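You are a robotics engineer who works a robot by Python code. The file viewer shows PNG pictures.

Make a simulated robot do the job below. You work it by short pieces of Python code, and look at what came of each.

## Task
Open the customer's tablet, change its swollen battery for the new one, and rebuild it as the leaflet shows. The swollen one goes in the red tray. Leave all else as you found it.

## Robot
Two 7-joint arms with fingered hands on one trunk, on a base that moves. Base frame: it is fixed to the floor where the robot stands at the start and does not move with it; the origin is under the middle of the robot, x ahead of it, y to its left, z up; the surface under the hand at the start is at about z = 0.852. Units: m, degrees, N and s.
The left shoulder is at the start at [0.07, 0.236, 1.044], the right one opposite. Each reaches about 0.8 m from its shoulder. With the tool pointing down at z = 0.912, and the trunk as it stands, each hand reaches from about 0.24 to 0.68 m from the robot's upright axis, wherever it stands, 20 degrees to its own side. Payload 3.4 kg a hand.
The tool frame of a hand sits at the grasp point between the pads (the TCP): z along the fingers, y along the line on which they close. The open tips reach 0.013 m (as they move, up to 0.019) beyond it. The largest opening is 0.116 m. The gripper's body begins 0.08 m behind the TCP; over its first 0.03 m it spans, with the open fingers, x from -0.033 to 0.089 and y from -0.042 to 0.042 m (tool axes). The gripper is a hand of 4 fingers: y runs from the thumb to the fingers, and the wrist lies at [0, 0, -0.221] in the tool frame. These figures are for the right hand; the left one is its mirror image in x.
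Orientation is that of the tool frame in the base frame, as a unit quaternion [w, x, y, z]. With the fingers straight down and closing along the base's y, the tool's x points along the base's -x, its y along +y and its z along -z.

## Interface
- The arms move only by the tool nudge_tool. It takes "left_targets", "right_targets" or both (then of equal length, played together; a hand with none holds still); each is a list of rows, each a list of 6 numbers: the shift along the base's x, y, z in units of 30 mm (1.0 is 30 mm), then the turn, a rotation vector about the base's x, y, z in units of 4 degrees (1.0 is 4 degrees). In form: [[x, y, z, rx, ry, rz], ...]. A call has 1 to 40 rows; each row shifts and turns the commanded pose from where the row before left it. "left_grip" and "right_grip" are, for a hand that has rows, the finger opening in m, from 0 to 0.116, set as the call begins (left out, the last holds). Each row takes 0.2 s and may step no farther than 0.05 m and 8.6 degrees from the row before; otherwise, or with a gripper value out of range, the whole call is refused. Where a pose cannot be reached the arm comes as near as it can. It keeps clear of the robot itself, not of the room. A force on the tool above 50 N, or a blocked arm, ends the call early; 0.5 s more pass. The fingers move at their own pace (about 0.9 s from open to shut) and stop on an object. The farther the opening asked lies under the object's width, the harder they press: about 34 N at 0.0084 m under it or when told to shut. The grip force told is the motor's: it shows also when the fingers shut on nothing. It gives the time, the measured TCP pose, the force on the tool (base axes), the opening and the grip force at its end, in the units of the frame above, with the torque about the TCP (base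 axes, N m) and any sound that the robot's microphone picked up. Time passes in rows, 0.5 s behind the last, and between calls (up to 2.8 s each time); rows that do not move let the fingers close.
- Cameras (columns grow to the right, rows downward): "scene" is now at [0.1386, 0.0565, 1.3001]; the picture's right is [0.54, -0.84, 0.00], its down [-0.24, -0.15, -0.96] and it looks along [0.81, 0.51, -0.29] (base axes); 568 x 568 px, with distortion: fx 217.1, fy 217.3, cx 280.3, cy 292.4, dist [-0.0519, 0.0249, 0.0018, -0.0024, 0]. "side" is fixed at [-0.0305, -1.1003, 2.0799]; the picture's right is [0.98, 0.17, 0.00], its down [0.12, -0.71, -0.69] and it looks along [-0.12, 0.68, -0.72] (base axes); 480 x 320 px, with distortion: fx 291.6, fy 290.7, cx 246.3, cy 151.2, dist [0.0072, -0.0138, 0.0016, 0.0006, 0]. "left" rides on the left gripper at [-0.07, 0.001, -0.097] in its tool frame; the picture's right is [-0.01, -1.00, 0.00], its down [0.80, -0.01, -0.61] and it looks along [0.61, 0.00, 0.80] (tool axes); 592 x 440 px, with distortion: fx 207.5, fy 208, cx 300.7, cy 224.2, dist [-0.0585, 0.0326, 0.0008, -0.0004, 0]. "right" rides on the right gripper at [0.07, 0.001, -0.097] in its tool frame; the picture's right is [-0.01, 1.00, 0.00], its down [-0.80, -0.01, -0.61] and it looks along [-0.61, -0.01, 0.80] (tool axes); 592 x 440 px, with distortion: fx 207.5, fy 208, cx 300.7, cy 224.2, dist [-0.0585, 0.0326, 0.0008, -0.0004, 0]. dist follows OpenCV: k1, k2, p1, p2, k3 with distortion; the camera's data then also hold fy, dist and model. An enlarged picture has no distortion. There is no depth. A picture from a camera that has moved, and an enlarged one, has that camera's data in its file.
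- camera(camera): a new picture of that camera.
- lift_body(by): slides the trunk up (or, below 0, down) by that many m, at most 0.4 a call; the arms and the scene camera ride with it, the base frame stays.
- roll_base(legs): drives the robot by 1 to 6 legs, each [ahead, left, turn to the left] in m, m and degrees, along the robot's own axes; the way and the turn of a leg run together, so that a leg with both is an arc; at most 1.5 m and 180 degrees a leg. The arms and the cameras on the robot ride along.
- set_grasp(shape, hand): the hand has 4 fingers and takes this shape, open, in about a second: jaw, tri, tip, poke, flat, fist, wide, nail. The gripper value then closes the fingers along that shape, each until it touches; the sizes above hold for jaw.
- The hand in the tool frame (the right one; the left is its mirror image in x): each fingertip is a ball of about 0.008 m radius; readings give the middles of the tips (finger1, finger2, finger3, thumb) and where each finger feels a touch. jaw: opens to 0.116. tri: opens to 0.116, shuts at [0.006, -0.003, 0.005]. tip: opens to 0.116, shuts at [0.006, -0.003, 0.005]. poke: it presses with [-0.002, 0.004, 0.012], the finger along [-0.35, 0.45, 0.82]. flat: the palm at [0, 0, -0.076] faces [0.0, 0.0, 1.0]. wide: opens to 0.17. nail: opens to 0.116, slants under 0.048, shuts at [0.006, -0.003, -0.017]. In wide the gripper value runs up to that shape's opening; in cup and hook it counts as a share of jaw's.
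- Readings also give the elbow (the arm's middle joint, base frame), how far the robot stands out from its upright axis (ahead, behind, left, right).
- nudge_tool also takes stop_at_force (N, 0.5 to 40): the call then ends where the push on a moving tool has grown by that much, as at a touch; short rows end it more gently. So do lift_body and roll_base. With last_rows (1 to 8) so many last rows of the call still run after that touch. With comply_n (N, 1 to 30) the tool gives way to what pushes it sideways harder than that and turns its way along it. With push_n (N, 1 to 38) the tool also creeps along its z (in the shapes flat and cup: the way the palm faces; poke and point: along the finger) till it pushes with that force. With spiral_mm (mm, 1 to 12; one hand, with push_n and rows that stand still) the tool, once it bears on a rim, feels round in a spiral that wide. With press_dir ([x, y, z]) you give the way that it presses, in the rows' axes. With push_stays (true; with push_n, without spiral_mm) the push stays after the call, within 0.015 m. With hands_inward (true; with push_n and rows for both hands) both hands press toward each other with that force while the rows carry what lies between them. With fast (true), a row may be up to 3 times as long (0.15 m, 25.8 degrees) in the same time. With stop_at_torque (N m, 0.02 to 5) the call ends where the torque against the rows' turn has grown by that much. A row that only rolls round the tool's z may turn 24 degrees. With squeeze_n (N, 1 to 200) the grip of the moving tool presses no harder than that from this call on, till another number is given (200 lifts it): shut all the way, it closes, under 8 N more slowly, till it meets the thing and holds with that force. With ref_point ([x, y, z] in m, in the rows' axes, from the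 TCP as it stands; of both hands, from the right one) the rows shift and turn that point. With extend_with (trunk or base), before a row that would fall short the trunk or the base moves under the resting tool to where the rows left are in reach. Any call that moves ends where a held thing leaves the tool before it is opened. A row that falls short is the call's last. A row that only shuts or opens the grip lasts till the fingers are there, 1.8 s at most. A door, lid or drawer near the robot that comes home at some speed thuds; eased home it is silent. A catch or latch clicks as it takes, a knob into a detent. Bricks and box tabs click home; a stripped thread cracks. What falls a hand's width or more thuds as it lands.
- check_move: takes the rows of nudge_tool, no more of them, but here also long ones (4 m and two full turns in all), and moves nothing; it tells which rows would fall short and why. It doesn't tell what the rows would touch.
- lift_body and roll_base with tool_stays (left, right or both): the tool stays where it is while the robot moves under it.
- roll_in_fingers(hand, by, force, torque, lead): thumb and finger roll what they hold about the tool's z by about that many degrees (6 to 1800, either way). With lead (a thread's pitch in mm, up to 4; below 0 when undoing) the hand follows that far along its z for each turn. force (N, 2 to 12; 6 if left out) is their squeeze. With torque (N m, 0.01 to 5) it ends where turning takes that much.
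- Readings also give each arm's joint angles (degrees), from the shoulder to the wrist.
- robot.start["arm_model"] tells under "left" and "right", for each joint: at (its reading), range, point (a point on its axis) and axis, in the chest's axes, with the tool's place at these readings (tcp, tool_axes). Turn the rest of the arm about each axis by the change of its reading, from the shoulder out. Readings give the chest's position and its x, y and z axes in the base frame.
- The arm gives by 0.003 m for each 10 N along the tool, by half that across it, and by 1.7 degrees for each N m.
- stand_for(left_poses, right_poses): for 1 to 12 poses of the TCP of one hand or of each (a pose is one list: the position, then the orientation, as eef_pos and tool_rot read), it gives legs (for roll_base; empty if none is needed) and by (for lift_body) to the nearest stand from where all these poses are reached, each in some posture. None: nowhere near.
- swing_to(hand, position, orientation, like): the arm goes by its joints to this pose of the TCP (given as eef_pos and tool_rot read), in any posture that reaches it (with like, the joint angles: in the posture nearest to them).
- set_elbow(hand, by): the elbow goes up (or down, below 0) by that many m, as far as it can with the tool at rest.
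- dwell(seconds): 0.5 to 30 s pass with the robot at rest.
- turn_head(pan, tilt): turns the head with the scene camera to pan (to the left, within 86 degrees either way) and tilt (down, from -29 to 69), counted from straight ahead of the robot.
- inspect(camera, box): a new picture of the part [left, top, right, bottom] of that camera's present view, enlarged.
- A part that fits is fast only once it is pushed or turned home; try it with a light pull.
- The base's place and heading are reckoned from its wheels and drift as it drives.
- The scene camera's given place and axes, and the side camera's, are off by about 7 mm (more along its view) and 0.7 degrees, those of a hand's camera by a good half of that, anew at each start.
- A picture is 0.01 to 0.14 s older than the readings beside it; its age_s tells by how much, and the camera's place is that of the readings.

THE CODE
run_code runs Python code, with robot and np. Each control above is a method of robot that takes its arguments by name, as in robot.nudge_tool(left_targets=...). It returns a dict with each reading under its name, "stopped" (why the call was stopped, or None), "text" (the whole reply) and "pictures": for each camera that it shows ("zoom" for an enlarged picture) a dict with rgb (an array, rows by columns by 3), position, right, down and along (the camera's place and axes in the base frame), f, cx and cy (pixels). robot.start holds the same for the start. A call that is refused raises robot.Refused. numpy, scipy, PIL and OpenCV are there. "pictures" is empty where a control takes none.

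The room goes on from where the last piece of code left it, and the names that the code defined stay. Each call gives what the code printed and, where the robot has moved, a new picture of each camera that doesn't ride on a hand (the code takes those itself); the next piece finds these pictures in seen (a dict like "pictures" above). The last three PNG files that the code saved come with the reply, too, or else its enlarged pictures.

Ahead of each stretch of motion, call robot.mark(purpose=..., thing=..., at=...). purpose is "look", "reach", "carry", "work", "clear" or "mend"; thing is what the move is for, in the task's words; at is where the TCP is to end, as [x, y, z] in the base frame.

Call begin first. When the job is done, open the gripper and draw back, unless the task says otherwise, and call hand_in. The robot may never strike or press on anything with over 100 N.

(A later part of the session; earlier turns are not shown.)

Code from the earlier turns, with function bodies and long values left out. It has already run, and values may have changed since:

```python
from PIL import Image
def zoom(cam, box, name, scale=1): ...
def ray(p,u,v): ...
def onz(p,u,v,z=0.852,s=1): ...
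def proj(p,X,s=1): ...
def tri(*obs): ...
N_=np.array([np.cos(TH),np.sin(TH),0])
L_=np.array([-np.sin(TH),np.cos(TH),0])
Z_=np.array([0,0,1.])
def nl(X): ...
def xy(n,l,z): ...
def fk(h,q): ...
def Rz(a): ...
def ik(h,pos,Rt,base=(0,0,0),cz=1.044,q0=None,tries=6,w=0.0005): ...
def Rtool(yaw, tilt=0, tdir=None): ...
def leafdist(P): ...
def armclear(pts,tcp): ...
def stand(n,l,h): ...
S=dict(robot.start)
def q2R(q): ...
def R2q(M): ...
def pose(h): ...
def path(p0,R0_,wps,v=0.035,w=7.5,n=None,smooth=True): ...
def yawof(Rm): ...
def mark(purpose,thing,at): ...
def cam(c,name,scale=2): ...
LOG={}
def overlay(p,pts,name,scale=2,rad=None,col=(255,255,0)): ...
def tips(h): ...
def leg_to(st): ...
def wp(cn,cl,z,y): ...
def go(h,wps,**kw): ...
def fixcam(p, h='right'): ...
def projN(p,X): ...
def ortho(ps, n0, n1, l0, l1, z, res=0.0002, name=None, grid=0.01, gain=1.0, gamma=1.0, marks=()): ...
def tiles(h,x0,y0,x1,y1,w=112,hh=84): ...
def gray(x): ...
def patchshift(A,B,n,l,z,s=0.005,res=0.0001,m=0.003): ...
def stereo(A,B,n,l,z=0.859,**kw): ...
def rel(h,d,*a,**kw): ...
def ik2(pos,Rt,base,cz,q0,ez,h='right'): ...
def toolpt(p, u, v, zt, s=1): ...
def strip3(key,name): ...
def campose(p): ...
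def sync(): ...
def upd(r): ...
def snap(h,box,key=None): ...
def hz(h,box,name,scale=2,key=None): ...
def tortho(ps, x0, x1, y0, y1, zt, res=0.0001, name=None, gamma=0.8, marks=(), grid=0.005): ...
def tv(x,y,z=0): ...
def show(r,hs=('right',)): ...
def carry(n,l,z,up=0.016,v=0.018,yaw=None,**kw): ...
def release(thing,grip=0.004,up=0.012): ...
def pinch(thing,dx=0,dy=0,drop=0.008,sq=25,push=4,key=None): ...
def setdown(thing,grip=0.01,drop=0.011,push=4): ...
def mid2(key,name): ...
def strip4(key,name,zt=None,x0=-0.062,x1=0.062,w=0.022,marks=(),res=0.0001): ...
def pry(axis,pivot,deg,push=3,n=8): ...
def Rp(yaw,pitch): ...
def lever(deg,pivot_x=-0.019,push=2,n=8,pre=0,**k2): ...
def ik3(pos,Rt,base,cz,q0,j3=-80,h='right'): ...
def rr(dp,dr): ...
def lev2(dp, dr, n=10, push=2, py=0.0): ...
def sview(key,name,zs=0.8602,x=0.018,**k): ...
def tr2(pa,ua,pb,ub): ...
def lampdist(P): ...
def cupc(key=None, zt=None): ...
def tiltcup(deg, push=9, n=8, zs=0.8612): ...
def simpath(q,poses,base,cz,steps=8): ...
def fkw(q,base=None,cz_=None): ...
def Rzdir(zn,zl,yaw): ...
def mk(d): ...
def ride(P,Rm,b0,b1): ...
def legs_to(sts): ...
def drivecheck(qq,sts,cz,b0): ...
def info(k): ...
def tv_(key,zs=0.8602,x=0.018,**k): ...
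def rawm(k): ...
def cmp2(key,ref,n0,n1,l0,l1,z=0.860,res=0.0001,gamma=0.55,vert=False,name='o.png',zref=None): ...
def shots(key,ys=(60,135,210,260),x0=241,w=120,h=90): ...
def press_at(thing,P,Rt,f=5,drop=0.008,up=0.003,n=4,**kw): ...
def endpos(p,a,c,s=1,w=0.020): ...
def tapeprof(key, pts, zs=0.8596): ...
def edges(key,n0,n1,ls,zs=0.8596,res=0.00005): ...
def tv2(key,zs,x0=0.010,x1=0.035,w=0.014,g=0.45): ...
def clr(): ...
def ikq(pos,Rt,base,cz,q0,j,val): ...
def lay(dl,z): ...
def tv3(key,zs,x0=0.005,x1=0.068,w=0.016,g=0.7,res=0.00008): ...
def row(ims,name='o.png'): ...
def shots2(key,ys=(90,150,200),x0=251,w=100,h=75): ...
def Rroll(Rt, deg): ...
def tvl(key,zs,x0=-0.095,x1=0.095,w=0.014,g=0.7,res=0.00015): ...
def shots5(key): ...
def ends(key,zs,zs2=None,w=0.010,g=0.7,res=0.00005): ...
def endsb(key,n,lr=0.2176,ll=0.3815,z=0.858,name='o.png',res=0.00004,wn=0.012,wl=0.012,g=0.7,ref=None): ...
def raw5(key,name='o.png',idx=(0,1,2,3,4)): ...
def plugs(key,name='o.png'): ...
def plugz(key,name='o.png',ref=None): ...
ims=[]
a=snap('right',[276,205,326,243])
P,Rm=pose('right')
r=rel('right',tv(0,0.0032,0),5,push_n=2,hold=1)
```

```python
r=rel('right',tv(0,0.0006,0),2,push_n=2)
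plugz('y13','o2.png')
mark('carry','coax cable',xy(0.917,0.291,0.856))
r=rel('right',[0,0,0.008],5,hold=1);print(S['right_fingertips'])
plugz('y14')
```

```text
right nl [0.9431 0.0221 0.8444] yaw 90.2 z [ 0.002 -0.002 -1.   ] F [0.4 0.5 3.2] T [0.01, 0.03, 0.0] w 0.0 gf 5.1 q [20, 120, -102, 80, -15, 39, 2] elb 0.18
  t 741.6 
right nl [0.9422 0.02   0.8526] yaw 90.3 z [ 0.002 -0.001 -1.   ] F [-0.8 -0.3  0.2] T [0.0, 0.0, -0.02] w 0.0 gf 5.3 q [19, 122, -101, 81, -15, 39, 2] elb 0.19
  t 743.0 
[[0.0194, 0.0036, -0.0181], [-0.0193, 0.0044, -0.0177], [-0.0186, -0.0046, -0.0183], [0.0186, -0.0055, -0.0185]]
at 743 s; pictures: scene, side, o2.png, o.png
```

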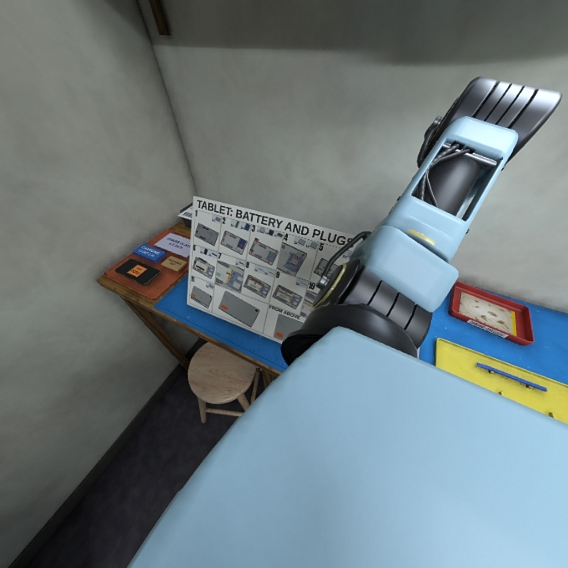

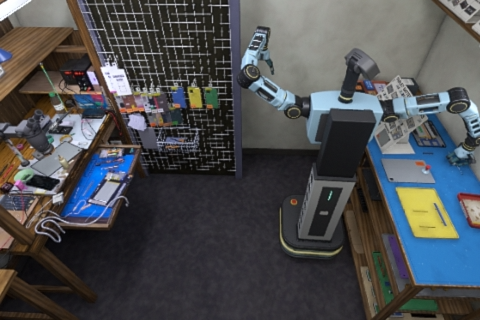

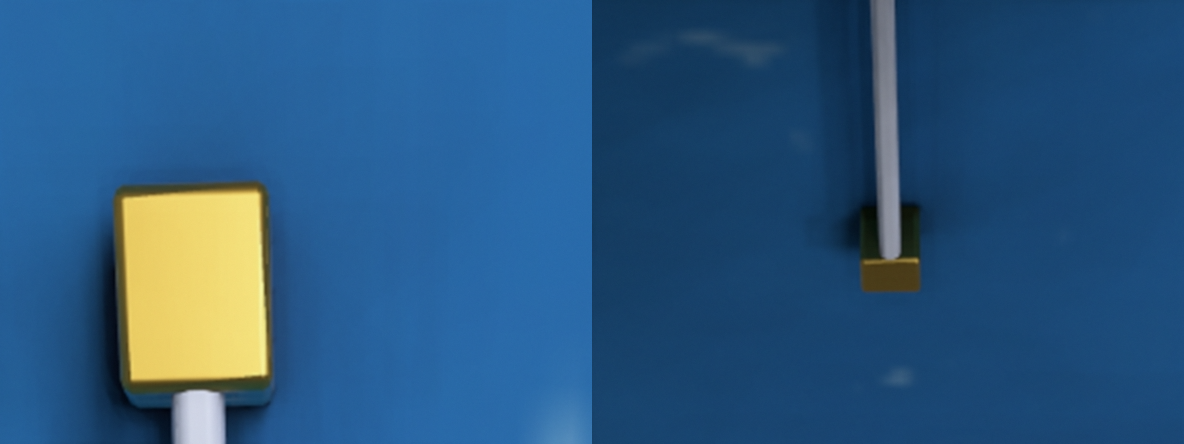

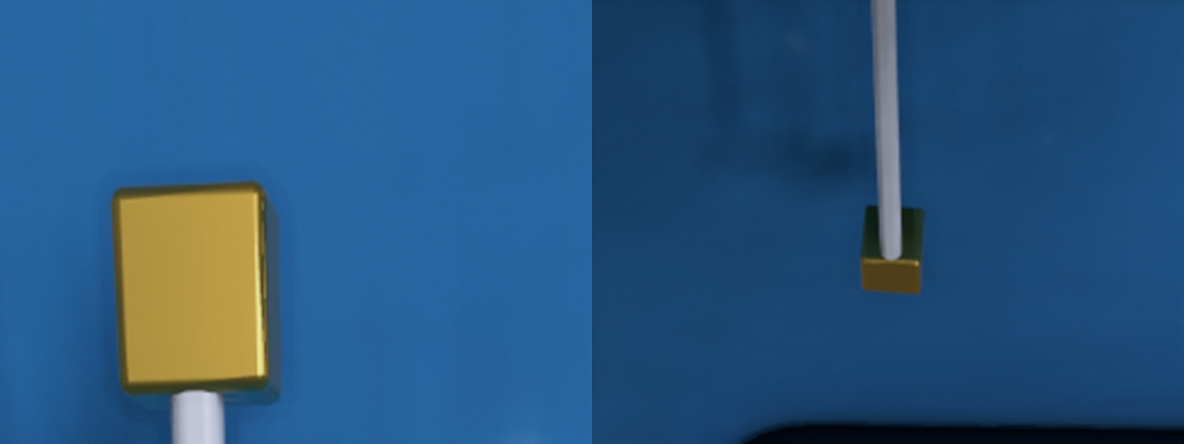

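```python
Rt=Rtool(88.7)
r=go('right',[(xy(0.941,0.03,0.872),Rtool(90)),(xy(0.919,0.275,0.872),Rt),(xy(0.9165,0.294,0.8565),Rt)],v=0.028,hold=1)
shots5('y15');plugz('y15z','o2.png')
endsb('y15',0.9148,z=0.858)
```

```text
right nl [0.9166 0.2962 0.856 ] yaw 88.7 z [-0.     0.003 -1.   ] F [ 1.1  0.  -0.6] T [0.02, -0.02, -0.02] w 0.0 gf 4.8 q [-26, 116, -34, 73, -33, 47, 46] elb 0.15
  t 745.9 right_touch: [[0.0187, 0.0009, -0.0112], [-0.0184, -0.0004, -0.0114], [-0.0162, 0.0002, -0.0109], [0.0224, -0.0017, -0.0094]]
y15 [0.9166 0.2962 0.856 ] 88.69
at 746 s; pictures: scene, side, o2.png, o.png
```

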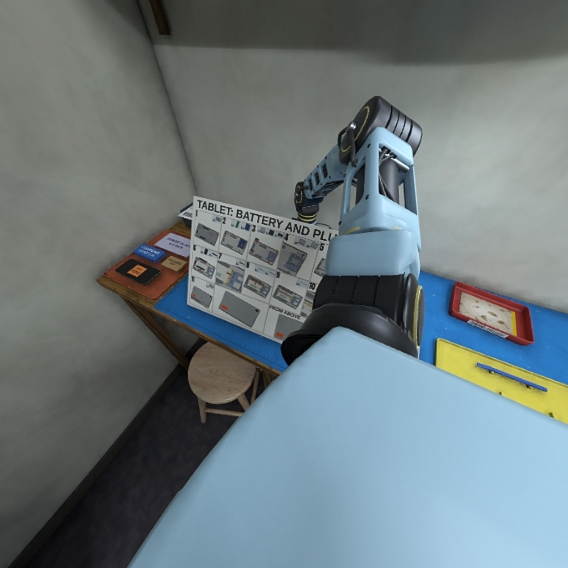

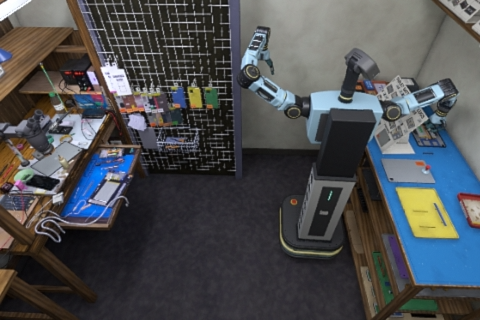

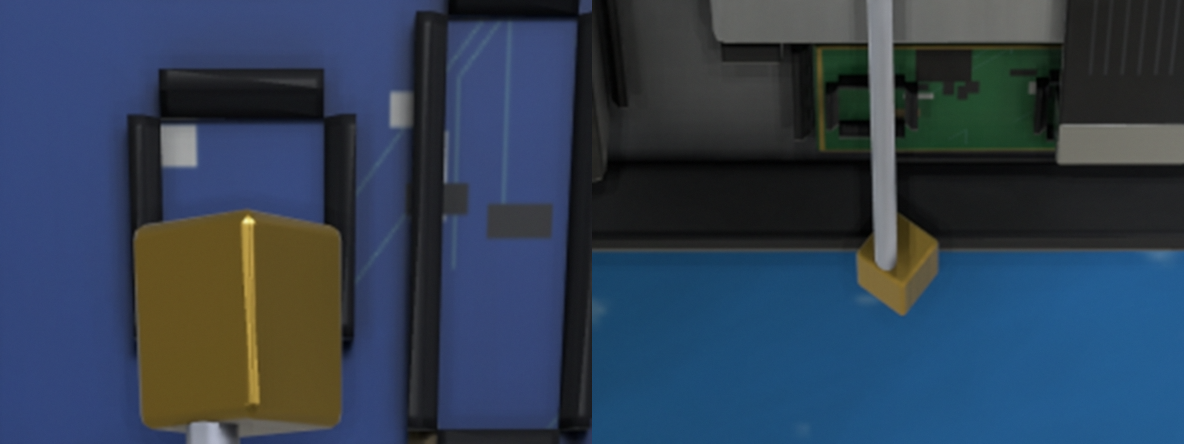

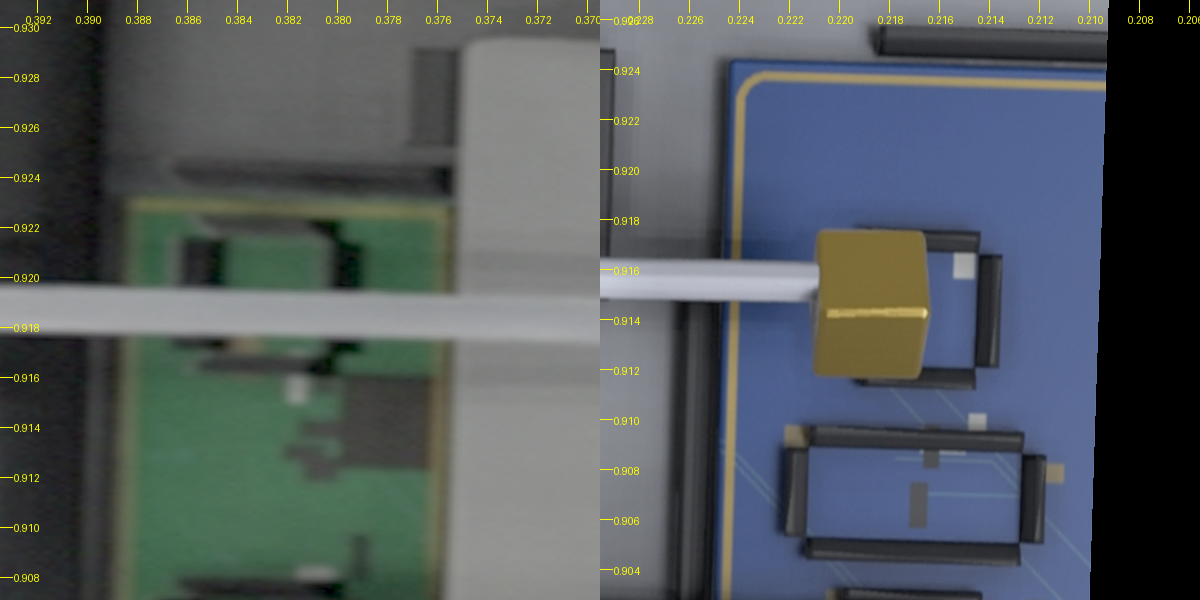

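```python
P,Rm=pose('right')
r=go('right',[(P+0.0007*N_-0.0024*L_-0.0030*Z_,Rtool(88.15))],n=3,smooth=False,hold=2)
shots5('y16');plugz('y16z','o2.png')
endsb('y16',0.9148,z=0.858)
```

```text
right nl [0.9173 0.2946 0.8534] yaw 88.2 z [-0.001  0.002 -1.   ] F [0.  0.1 0.6] T [0.03, -0.03, -0.02] w 0.0 gf 5.2 q [-26, 116, -34, 73, -33, 47, 46] elb 0.15
  t 747.0 right_mean force: [-0.31, 0.65, -0.17] | right_touch: [[0.0185, -0.0001, -0.0104], [-0.0179, 0.0, -0.0112], [-0.0162, -0.0005, -0.0113], [0.0222, -0.0015, -0.0096]]
y16 [0.9173 0.2946 0.8534] 88.16
at 747 s; pictures: scene, side, o2.png, o.png
```

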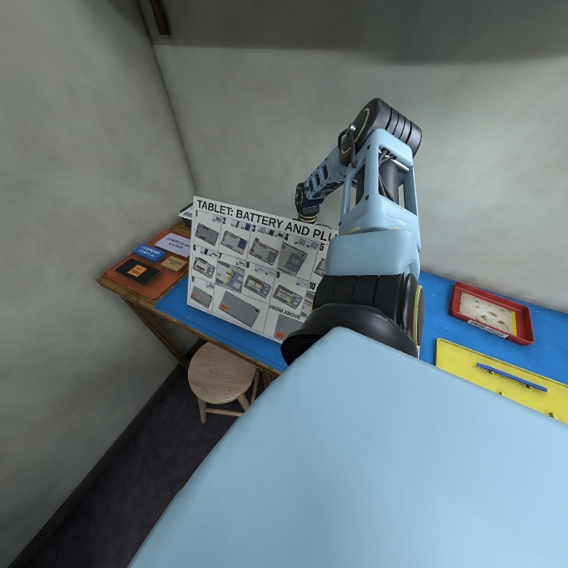

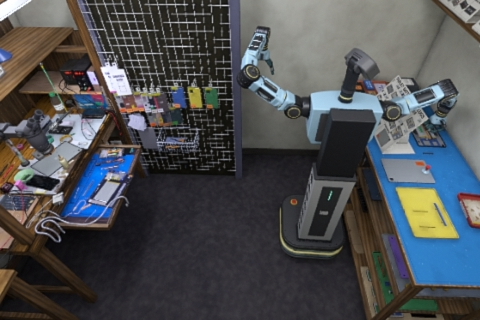

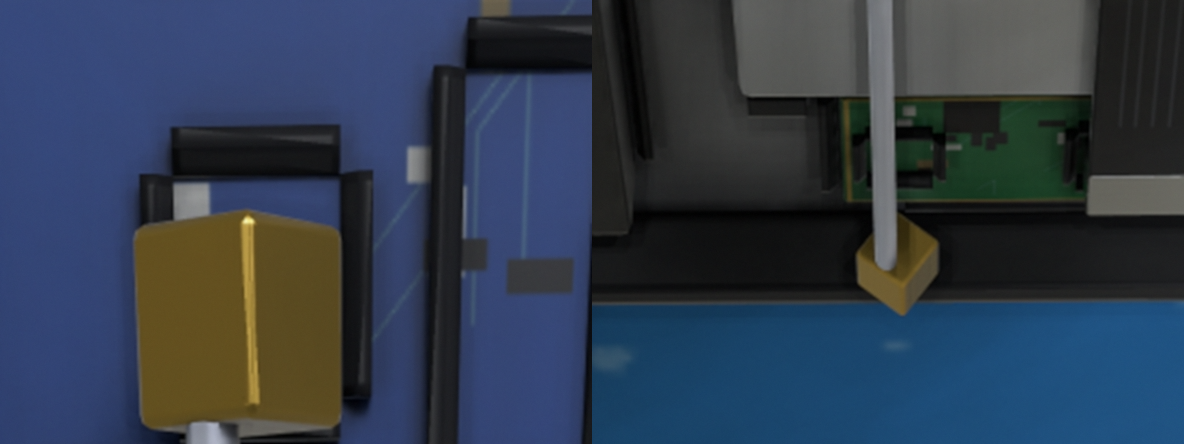

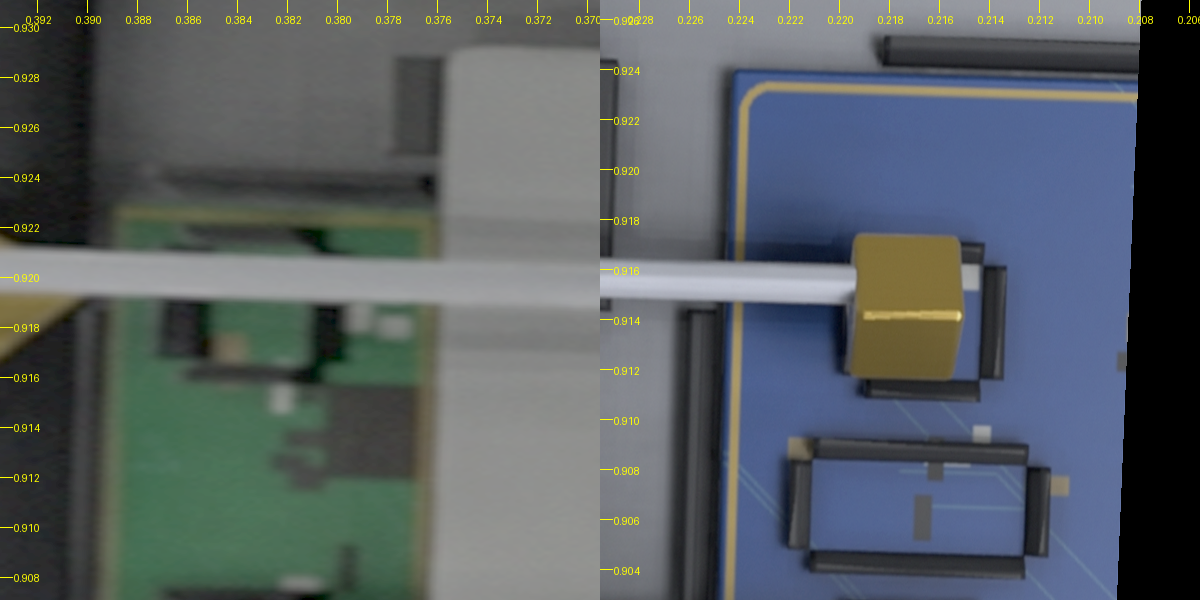

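```python
P,Rm=pose('right')
mark('work','coax cable',xy(0.916,0.2936,0.8487))
r=rel('right',-0.0003*N_-0.0010*L_-0.0012*Z_,2,hold=1)
r=rel('right',[0,0,-0.004],5,stop_at_force=1.0)
shots5('y17');plugz('y17z','o2.png')
endsb('y17',0.9148,z=0.858)
```

```text
right nl [0.9168 0.2924 0.8508] yaw 88.2 z [ 0.     0.004 -1.   ] F [-0.4  0.2  0.5] T [-0.03, -0.01, 0.02] w 0.0 gf 4.9 q [-26, 116, -34, 73, -33, 47, 46] elb 0.15
  t 747.7 right_touch: [[0.0195, 0.0006, -0.0109], [-0.0186, 0.0003, -0.0115], [-0.0161, 0.0001, -0.0105], [0.0219, -0.0012, -0.0096]]
right nl [0.9171 0.2921 0.8493] yaw 88.1 z [ 0.001  0.001 -1.   ] F [0.2 1.6 1. ] T [-0.03, 0.0, -0.02] w 0.0 gf 5.3 q [-27, 116, -34, 73, -33, 47, 46] elb 0.14
  t 749.2 right_touch: [[0.0186, -0.0003, -0.0107], [-0.0187, 0.0002, -0.0109], [-0.016, 0.0004, -0.0109], [0.021, -0.0009, -0.0103]] | stopped in row 5 (right hand): the force on the tool changed by as much as was asked
y17 [0.9171 0.2921 0.8493] 88.14
at 749 s; pictures: scene, side, o2.png, o.png
```

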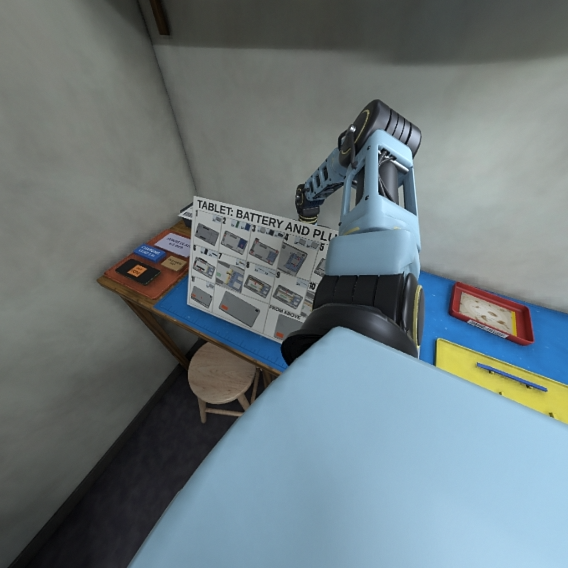

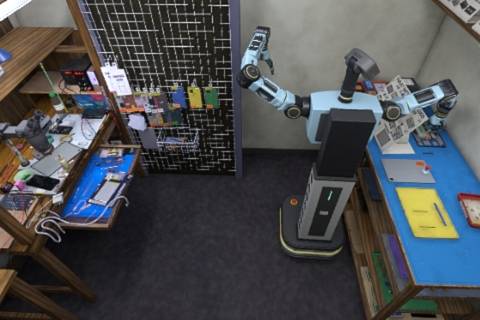

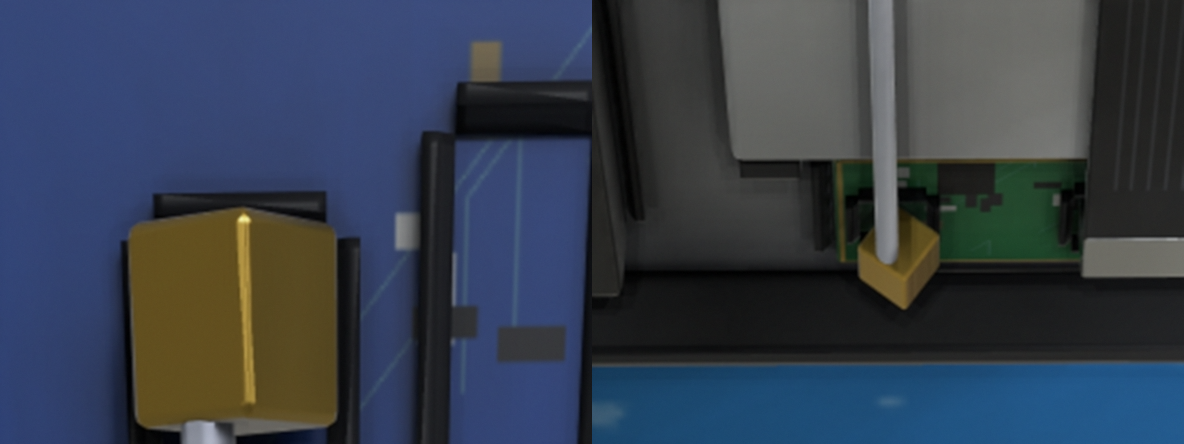

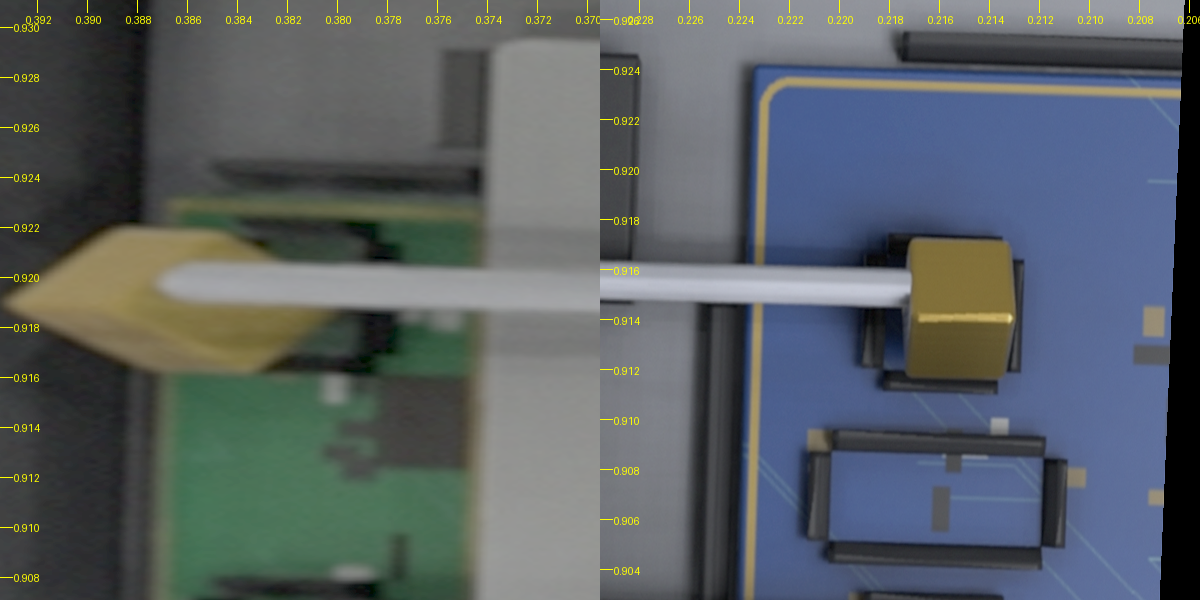

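```python
r=rel('right',-0.0013*N_+0.0005*L_,5,push_n=2,hold=2)
shots5('y18');plugz('y18z','o2.png')
endsb('y18',0.9148,z=0.858)
```

```text
right nl [0.9169 0.2931 0.8487] yaw 88.3 z [-0.     0.001 -1.   ] F [ 0.9 -0.6  2.6] T [-0.04, -0.01, 0.02] w 0.0 gf 5.2 q [-27, 116, -33, 73, -33, 47, 47] elb 0.14
  t 750.7 right_mean force: [0.77, -0.87, 1.87] | right_touch: [[0.0176, -0.0003, -0.011], [-0.0189, 0.0005, -0.0113], [-0.0154, -0.0005, -0.0109], [0.0209, -0.0011, -0.0106]]
y18 [0.9169 0.2931 0.8487] 88.34
at 751 s; pictures: scene, side, o2.png, o.png
```

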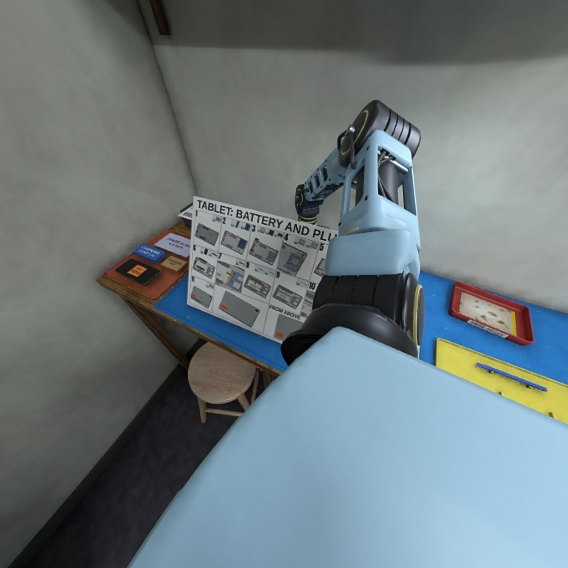

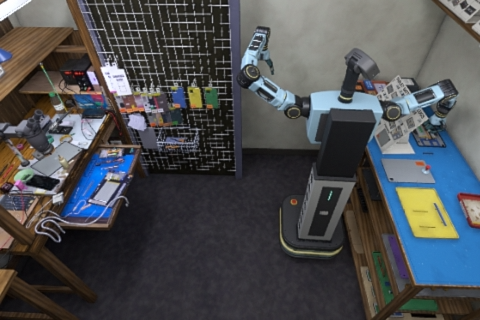

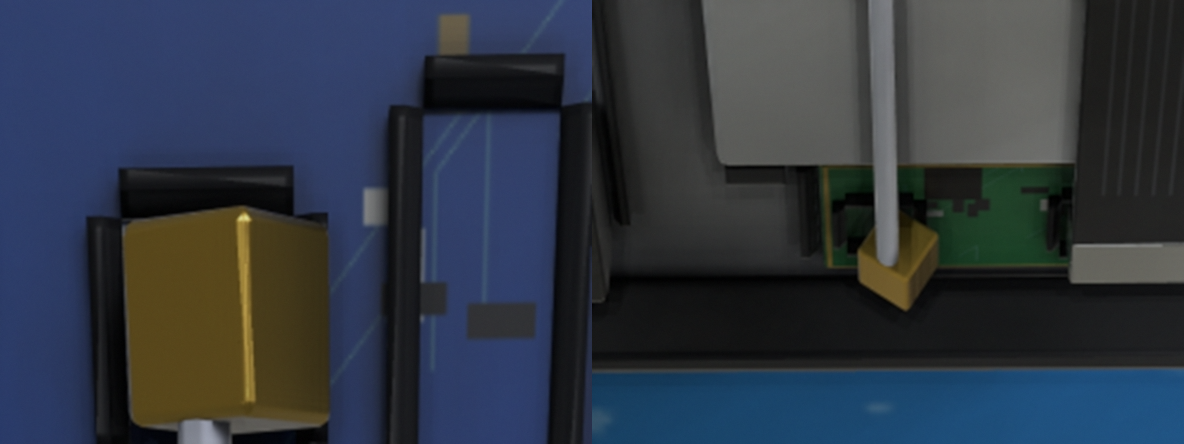

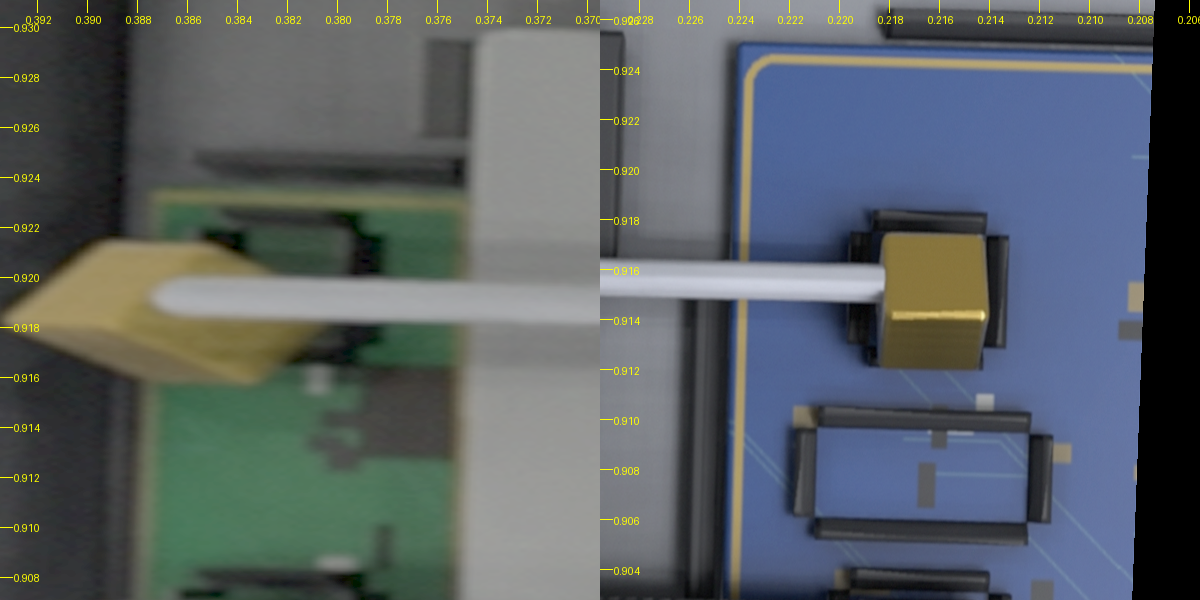

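```python
r=rel('right',-0.0003*N_,3,push_n=4,hold=3)
shots5('y19');plugz('y19z','o2.png')
endsb('y19',0.9148,z=0.858)
```

```text
right nl [0.9143 0.293  0.8488] yaw 88.2 z [-0.     0.001 -1.   ] F [-0.3 -2.4  5.3] T [0.0, -0.01, -0.01] w 0.0 gf 5.3 q [-27, 116, -33, 73, -33, 47, 47] elb 0.14
  t 752.2 right_mean force: [1.02, -1.59, 4.55]
y19 [0.9143 0.293  0.8488] 88.16
at 752 s; pictures: scene, side, o2.png, o.png
```

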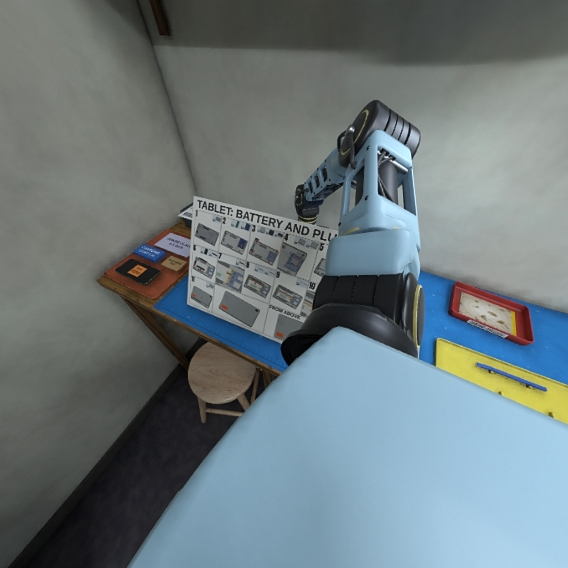

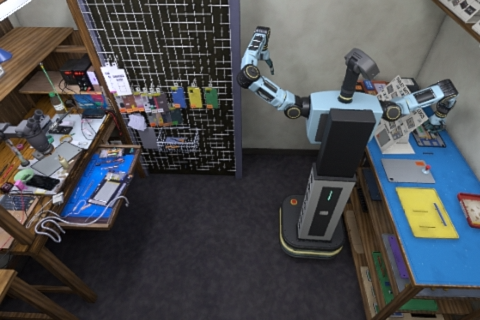

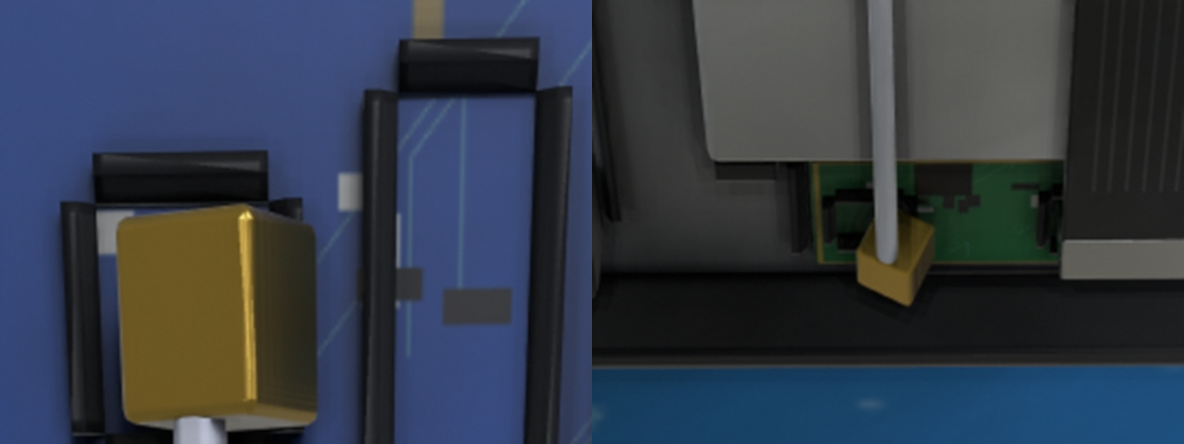

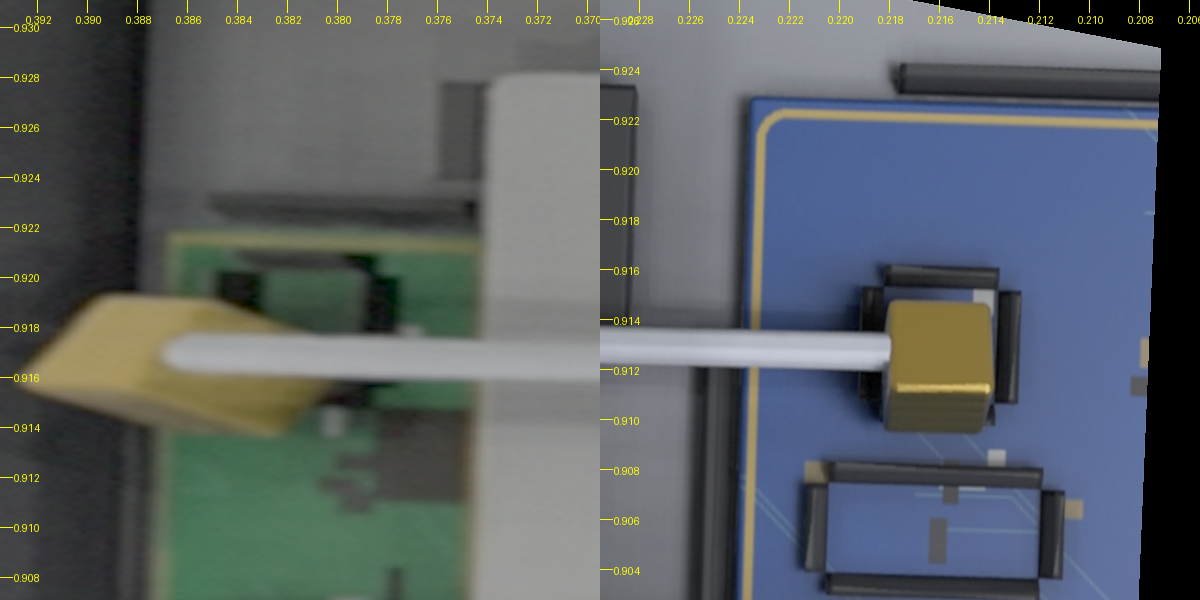

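```python
r=rel('right',-0.0014*N_-0.0003*L_,5,rot=(0,0,-0.2),push_n=2.5,hold=1)
shots5('y20');plugz('y20z','o2.png')
endsb('y20',0.9148,z=0.858)
```

```text
right nl [0.9153 0.2928 0.8482] yaw 88.4 z [-0.001  0.001 -1.   ] F [2.4 0.6 2.2] T [0.0, 0.0, -0.01] w 0.0 gf 5.2 q [-27, 116, -34, 73, -33, 46, 47] elb 0.14
  t 753.6 
y20 [0.9153 0.2928 0.8482] 88.39
at 754 s; pictures: scene, side, o2.png, o.png
```

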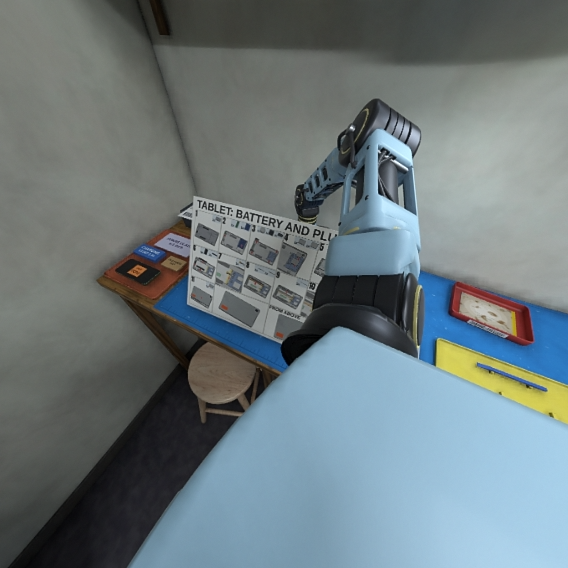

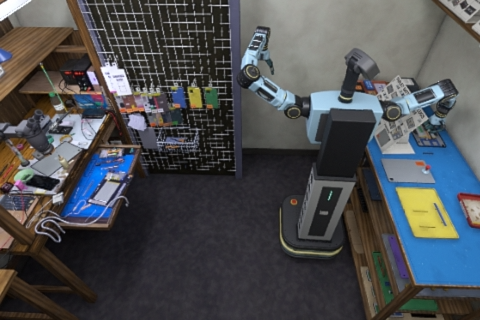

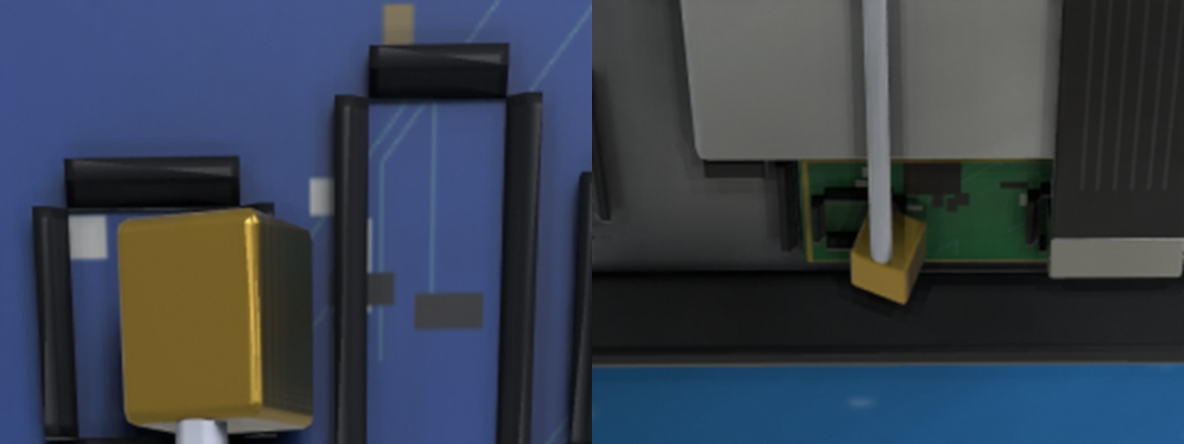

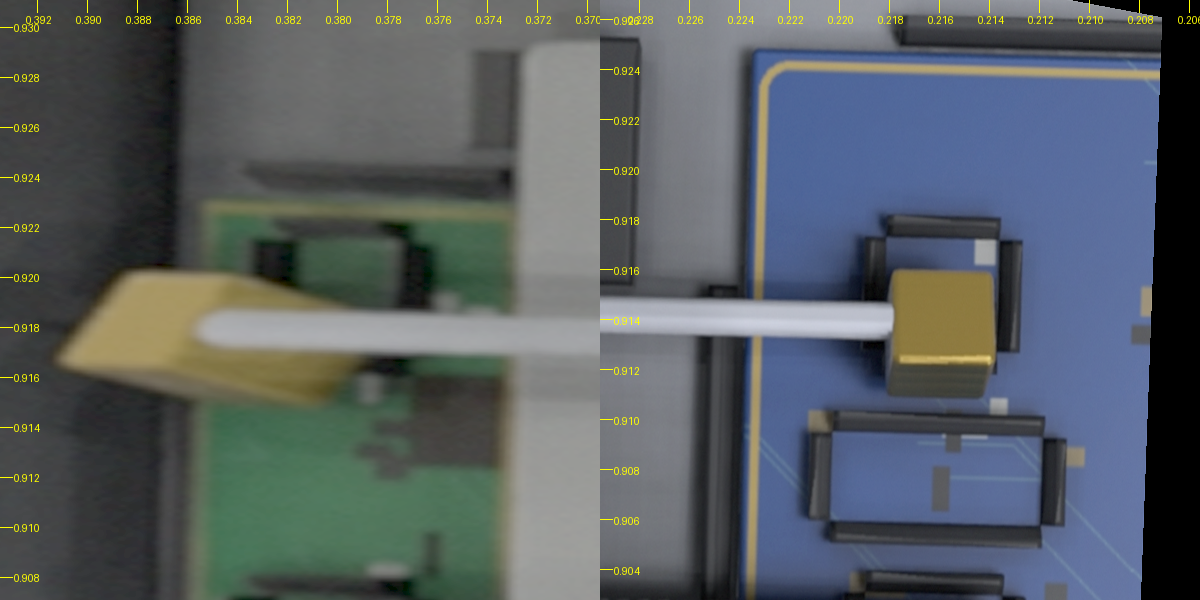

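```python
r=rel('right',-0.0015*N_,5,push_n=1.5,hold=1)
shots5('y21');plugz('y21z','o2.png')
endsb('y21',0.9148,z=0.858)
```

```text
right nl [0.913  0.2933 0.8495] yaw 88.4 z [-0.    -0.001 -1.   ] F [ 0.1 -0.3  0.4] T [0.02, -0.01, 0.02] w 0.0 gf 5.5 q [-26, 116, -34, 74, -33, 46, 47] elb 0.15
  t 755.3 
y21 [0.913  0.2933 0.8495] 88.35
at 755 s; pictures: scene, side, o2.png, o.png
```

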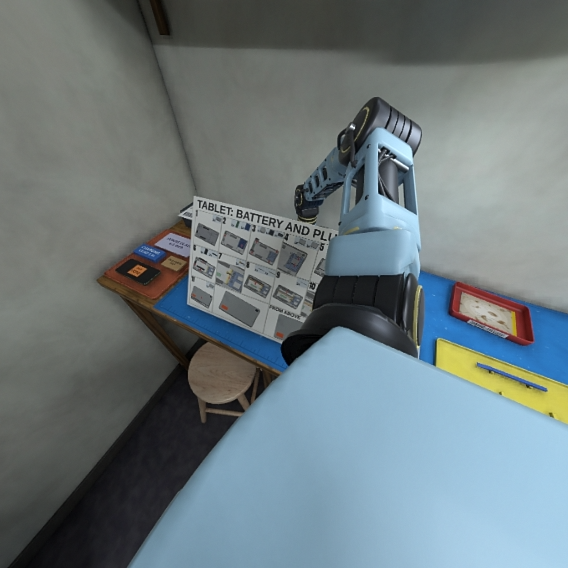

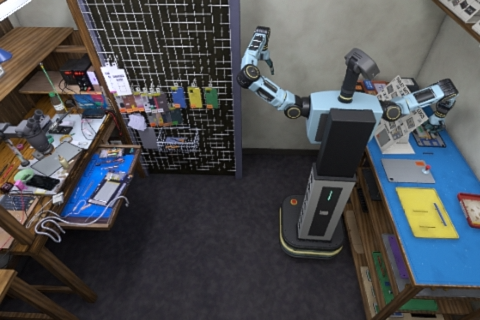

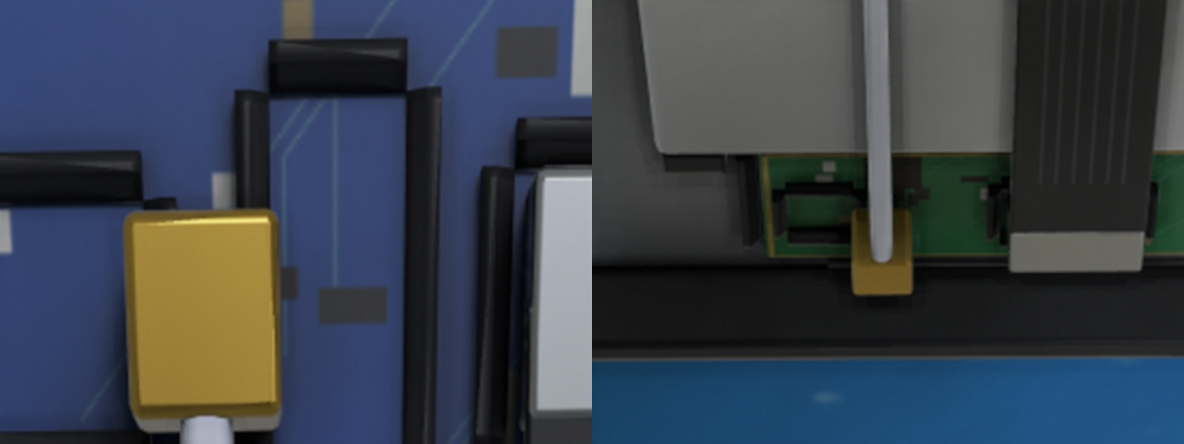

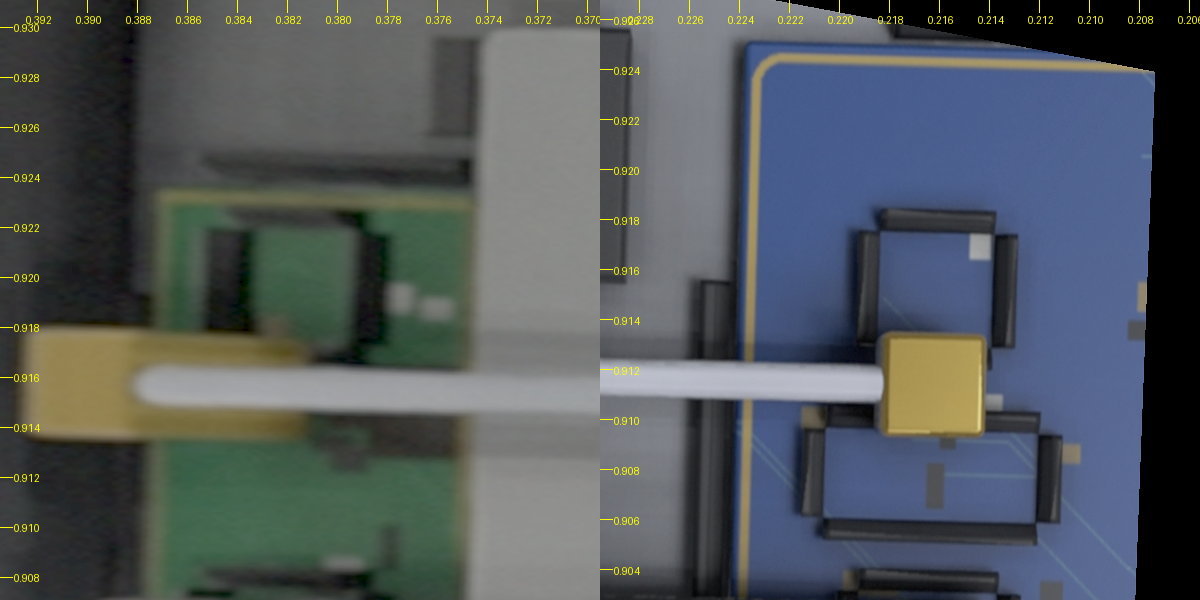

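```python
def rows_(ds,rots=None):
    return [[float(x) for x in np.r_[np.array(d)/0.03,np.zeros(3) if rots is None else np.array(rots[i])/4]] for i,d in enumerate(ds)]
r=upd(robot.nudge_tool(right_targets=rows_([0.0013*Z_,0.0020*N_+0.0002*Z_,0.0018*N_-0.0002*L_])));show(r)
shots5('y22');plugz('y22z','o2.png')
endsb('y22',0.9148,z=0.858)
```

```text
right nl [0.9174 0.2932 0.8504] yaw 88.2 z [-0.002 -0.001 -1.   ] F [0.5 0.3 0.2] T [-0.02, 0.02, 0.0] w 0.0 gf 5.1 q [-27, 116, -34, 73, -33, 47, 47] elb 0.15
  t 756.3 
y22 [0.9174 0.2932 0.8504] 88.2
at 756 s; pictures: scene, side, o2.png, o.png
```

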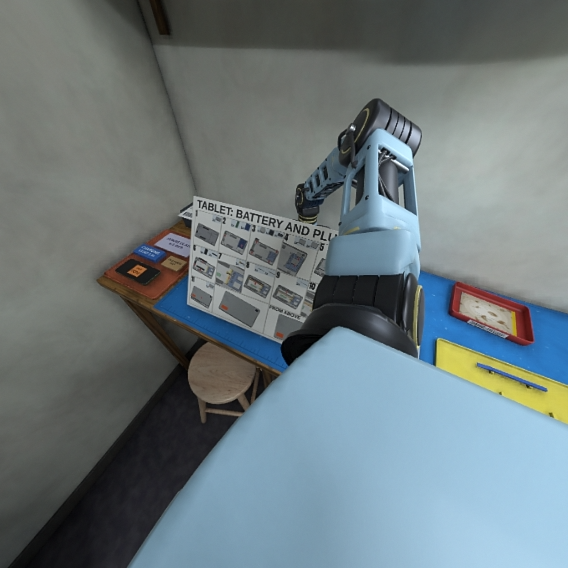

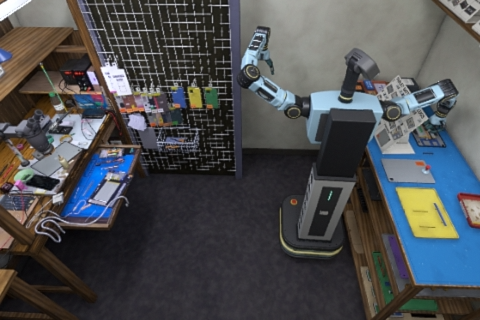

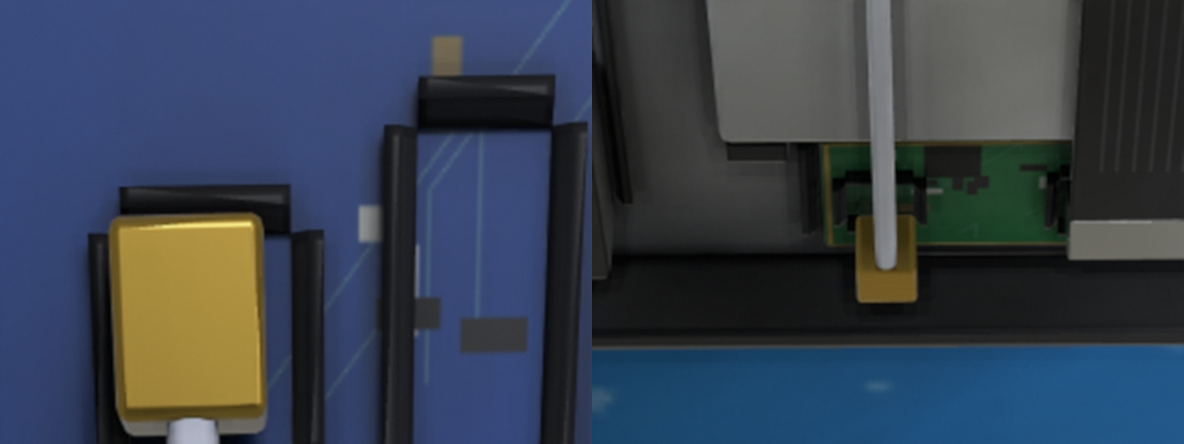

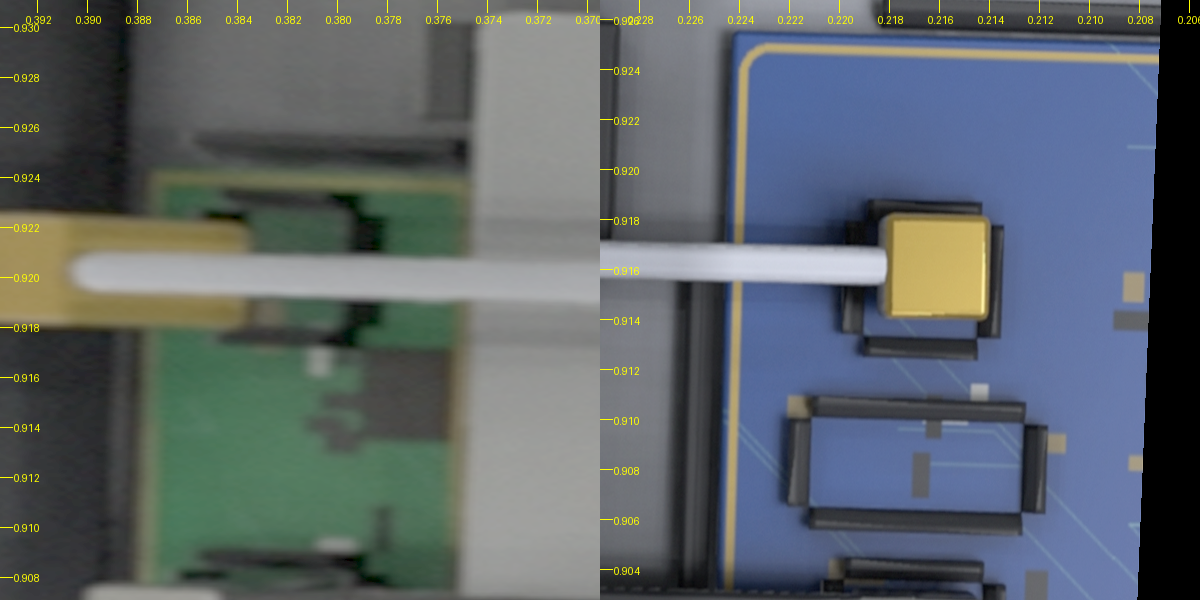

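```python
r=upd(robot.nudge_tool(right_targets=rows_([-0.0003*N_+0.0003*L_-0.0006*Z_,-0.0010*Z_,-0.0006*Z_])));show(r)
r=upd(robot.nudge_tool(right_targets=[[0]*6]*4,push_n=3));show(r)
shots5('y23');plugz('y23z','o2.png')
endsb('y23',0.9148,z=0.858)
```

```text
right nl [0.9168 0.2932 0.8488] yaw 88.2 z [-0.001 -0.003 -1.   ] F [0.  0.  0.9] T [-0.05, 0.01, 0.0] w 0.0 gf 5.0 q [-27, 116, -33, 73, -33, 47, 47] elb 0.14
  t 756.9 
right nl [0.9167 0.2932 0.8484] yaw 88.2 z [-0.001 -0.001 -1.   ] F [1.7 0.  2.9] T [-0.01, 0.03, -0.03] w 0.0 gf 5.2 q [-27, 116, -33, 73, -33, 47, 47] elb 0.14
  t 758.0 right_mean force: [0.43, 0.06, 2.22] | heard: snap
y23 [0.9167 0.2932 0.8484] 88.16
at 758 s; pictures: scene, side, o2.png, o.png
```

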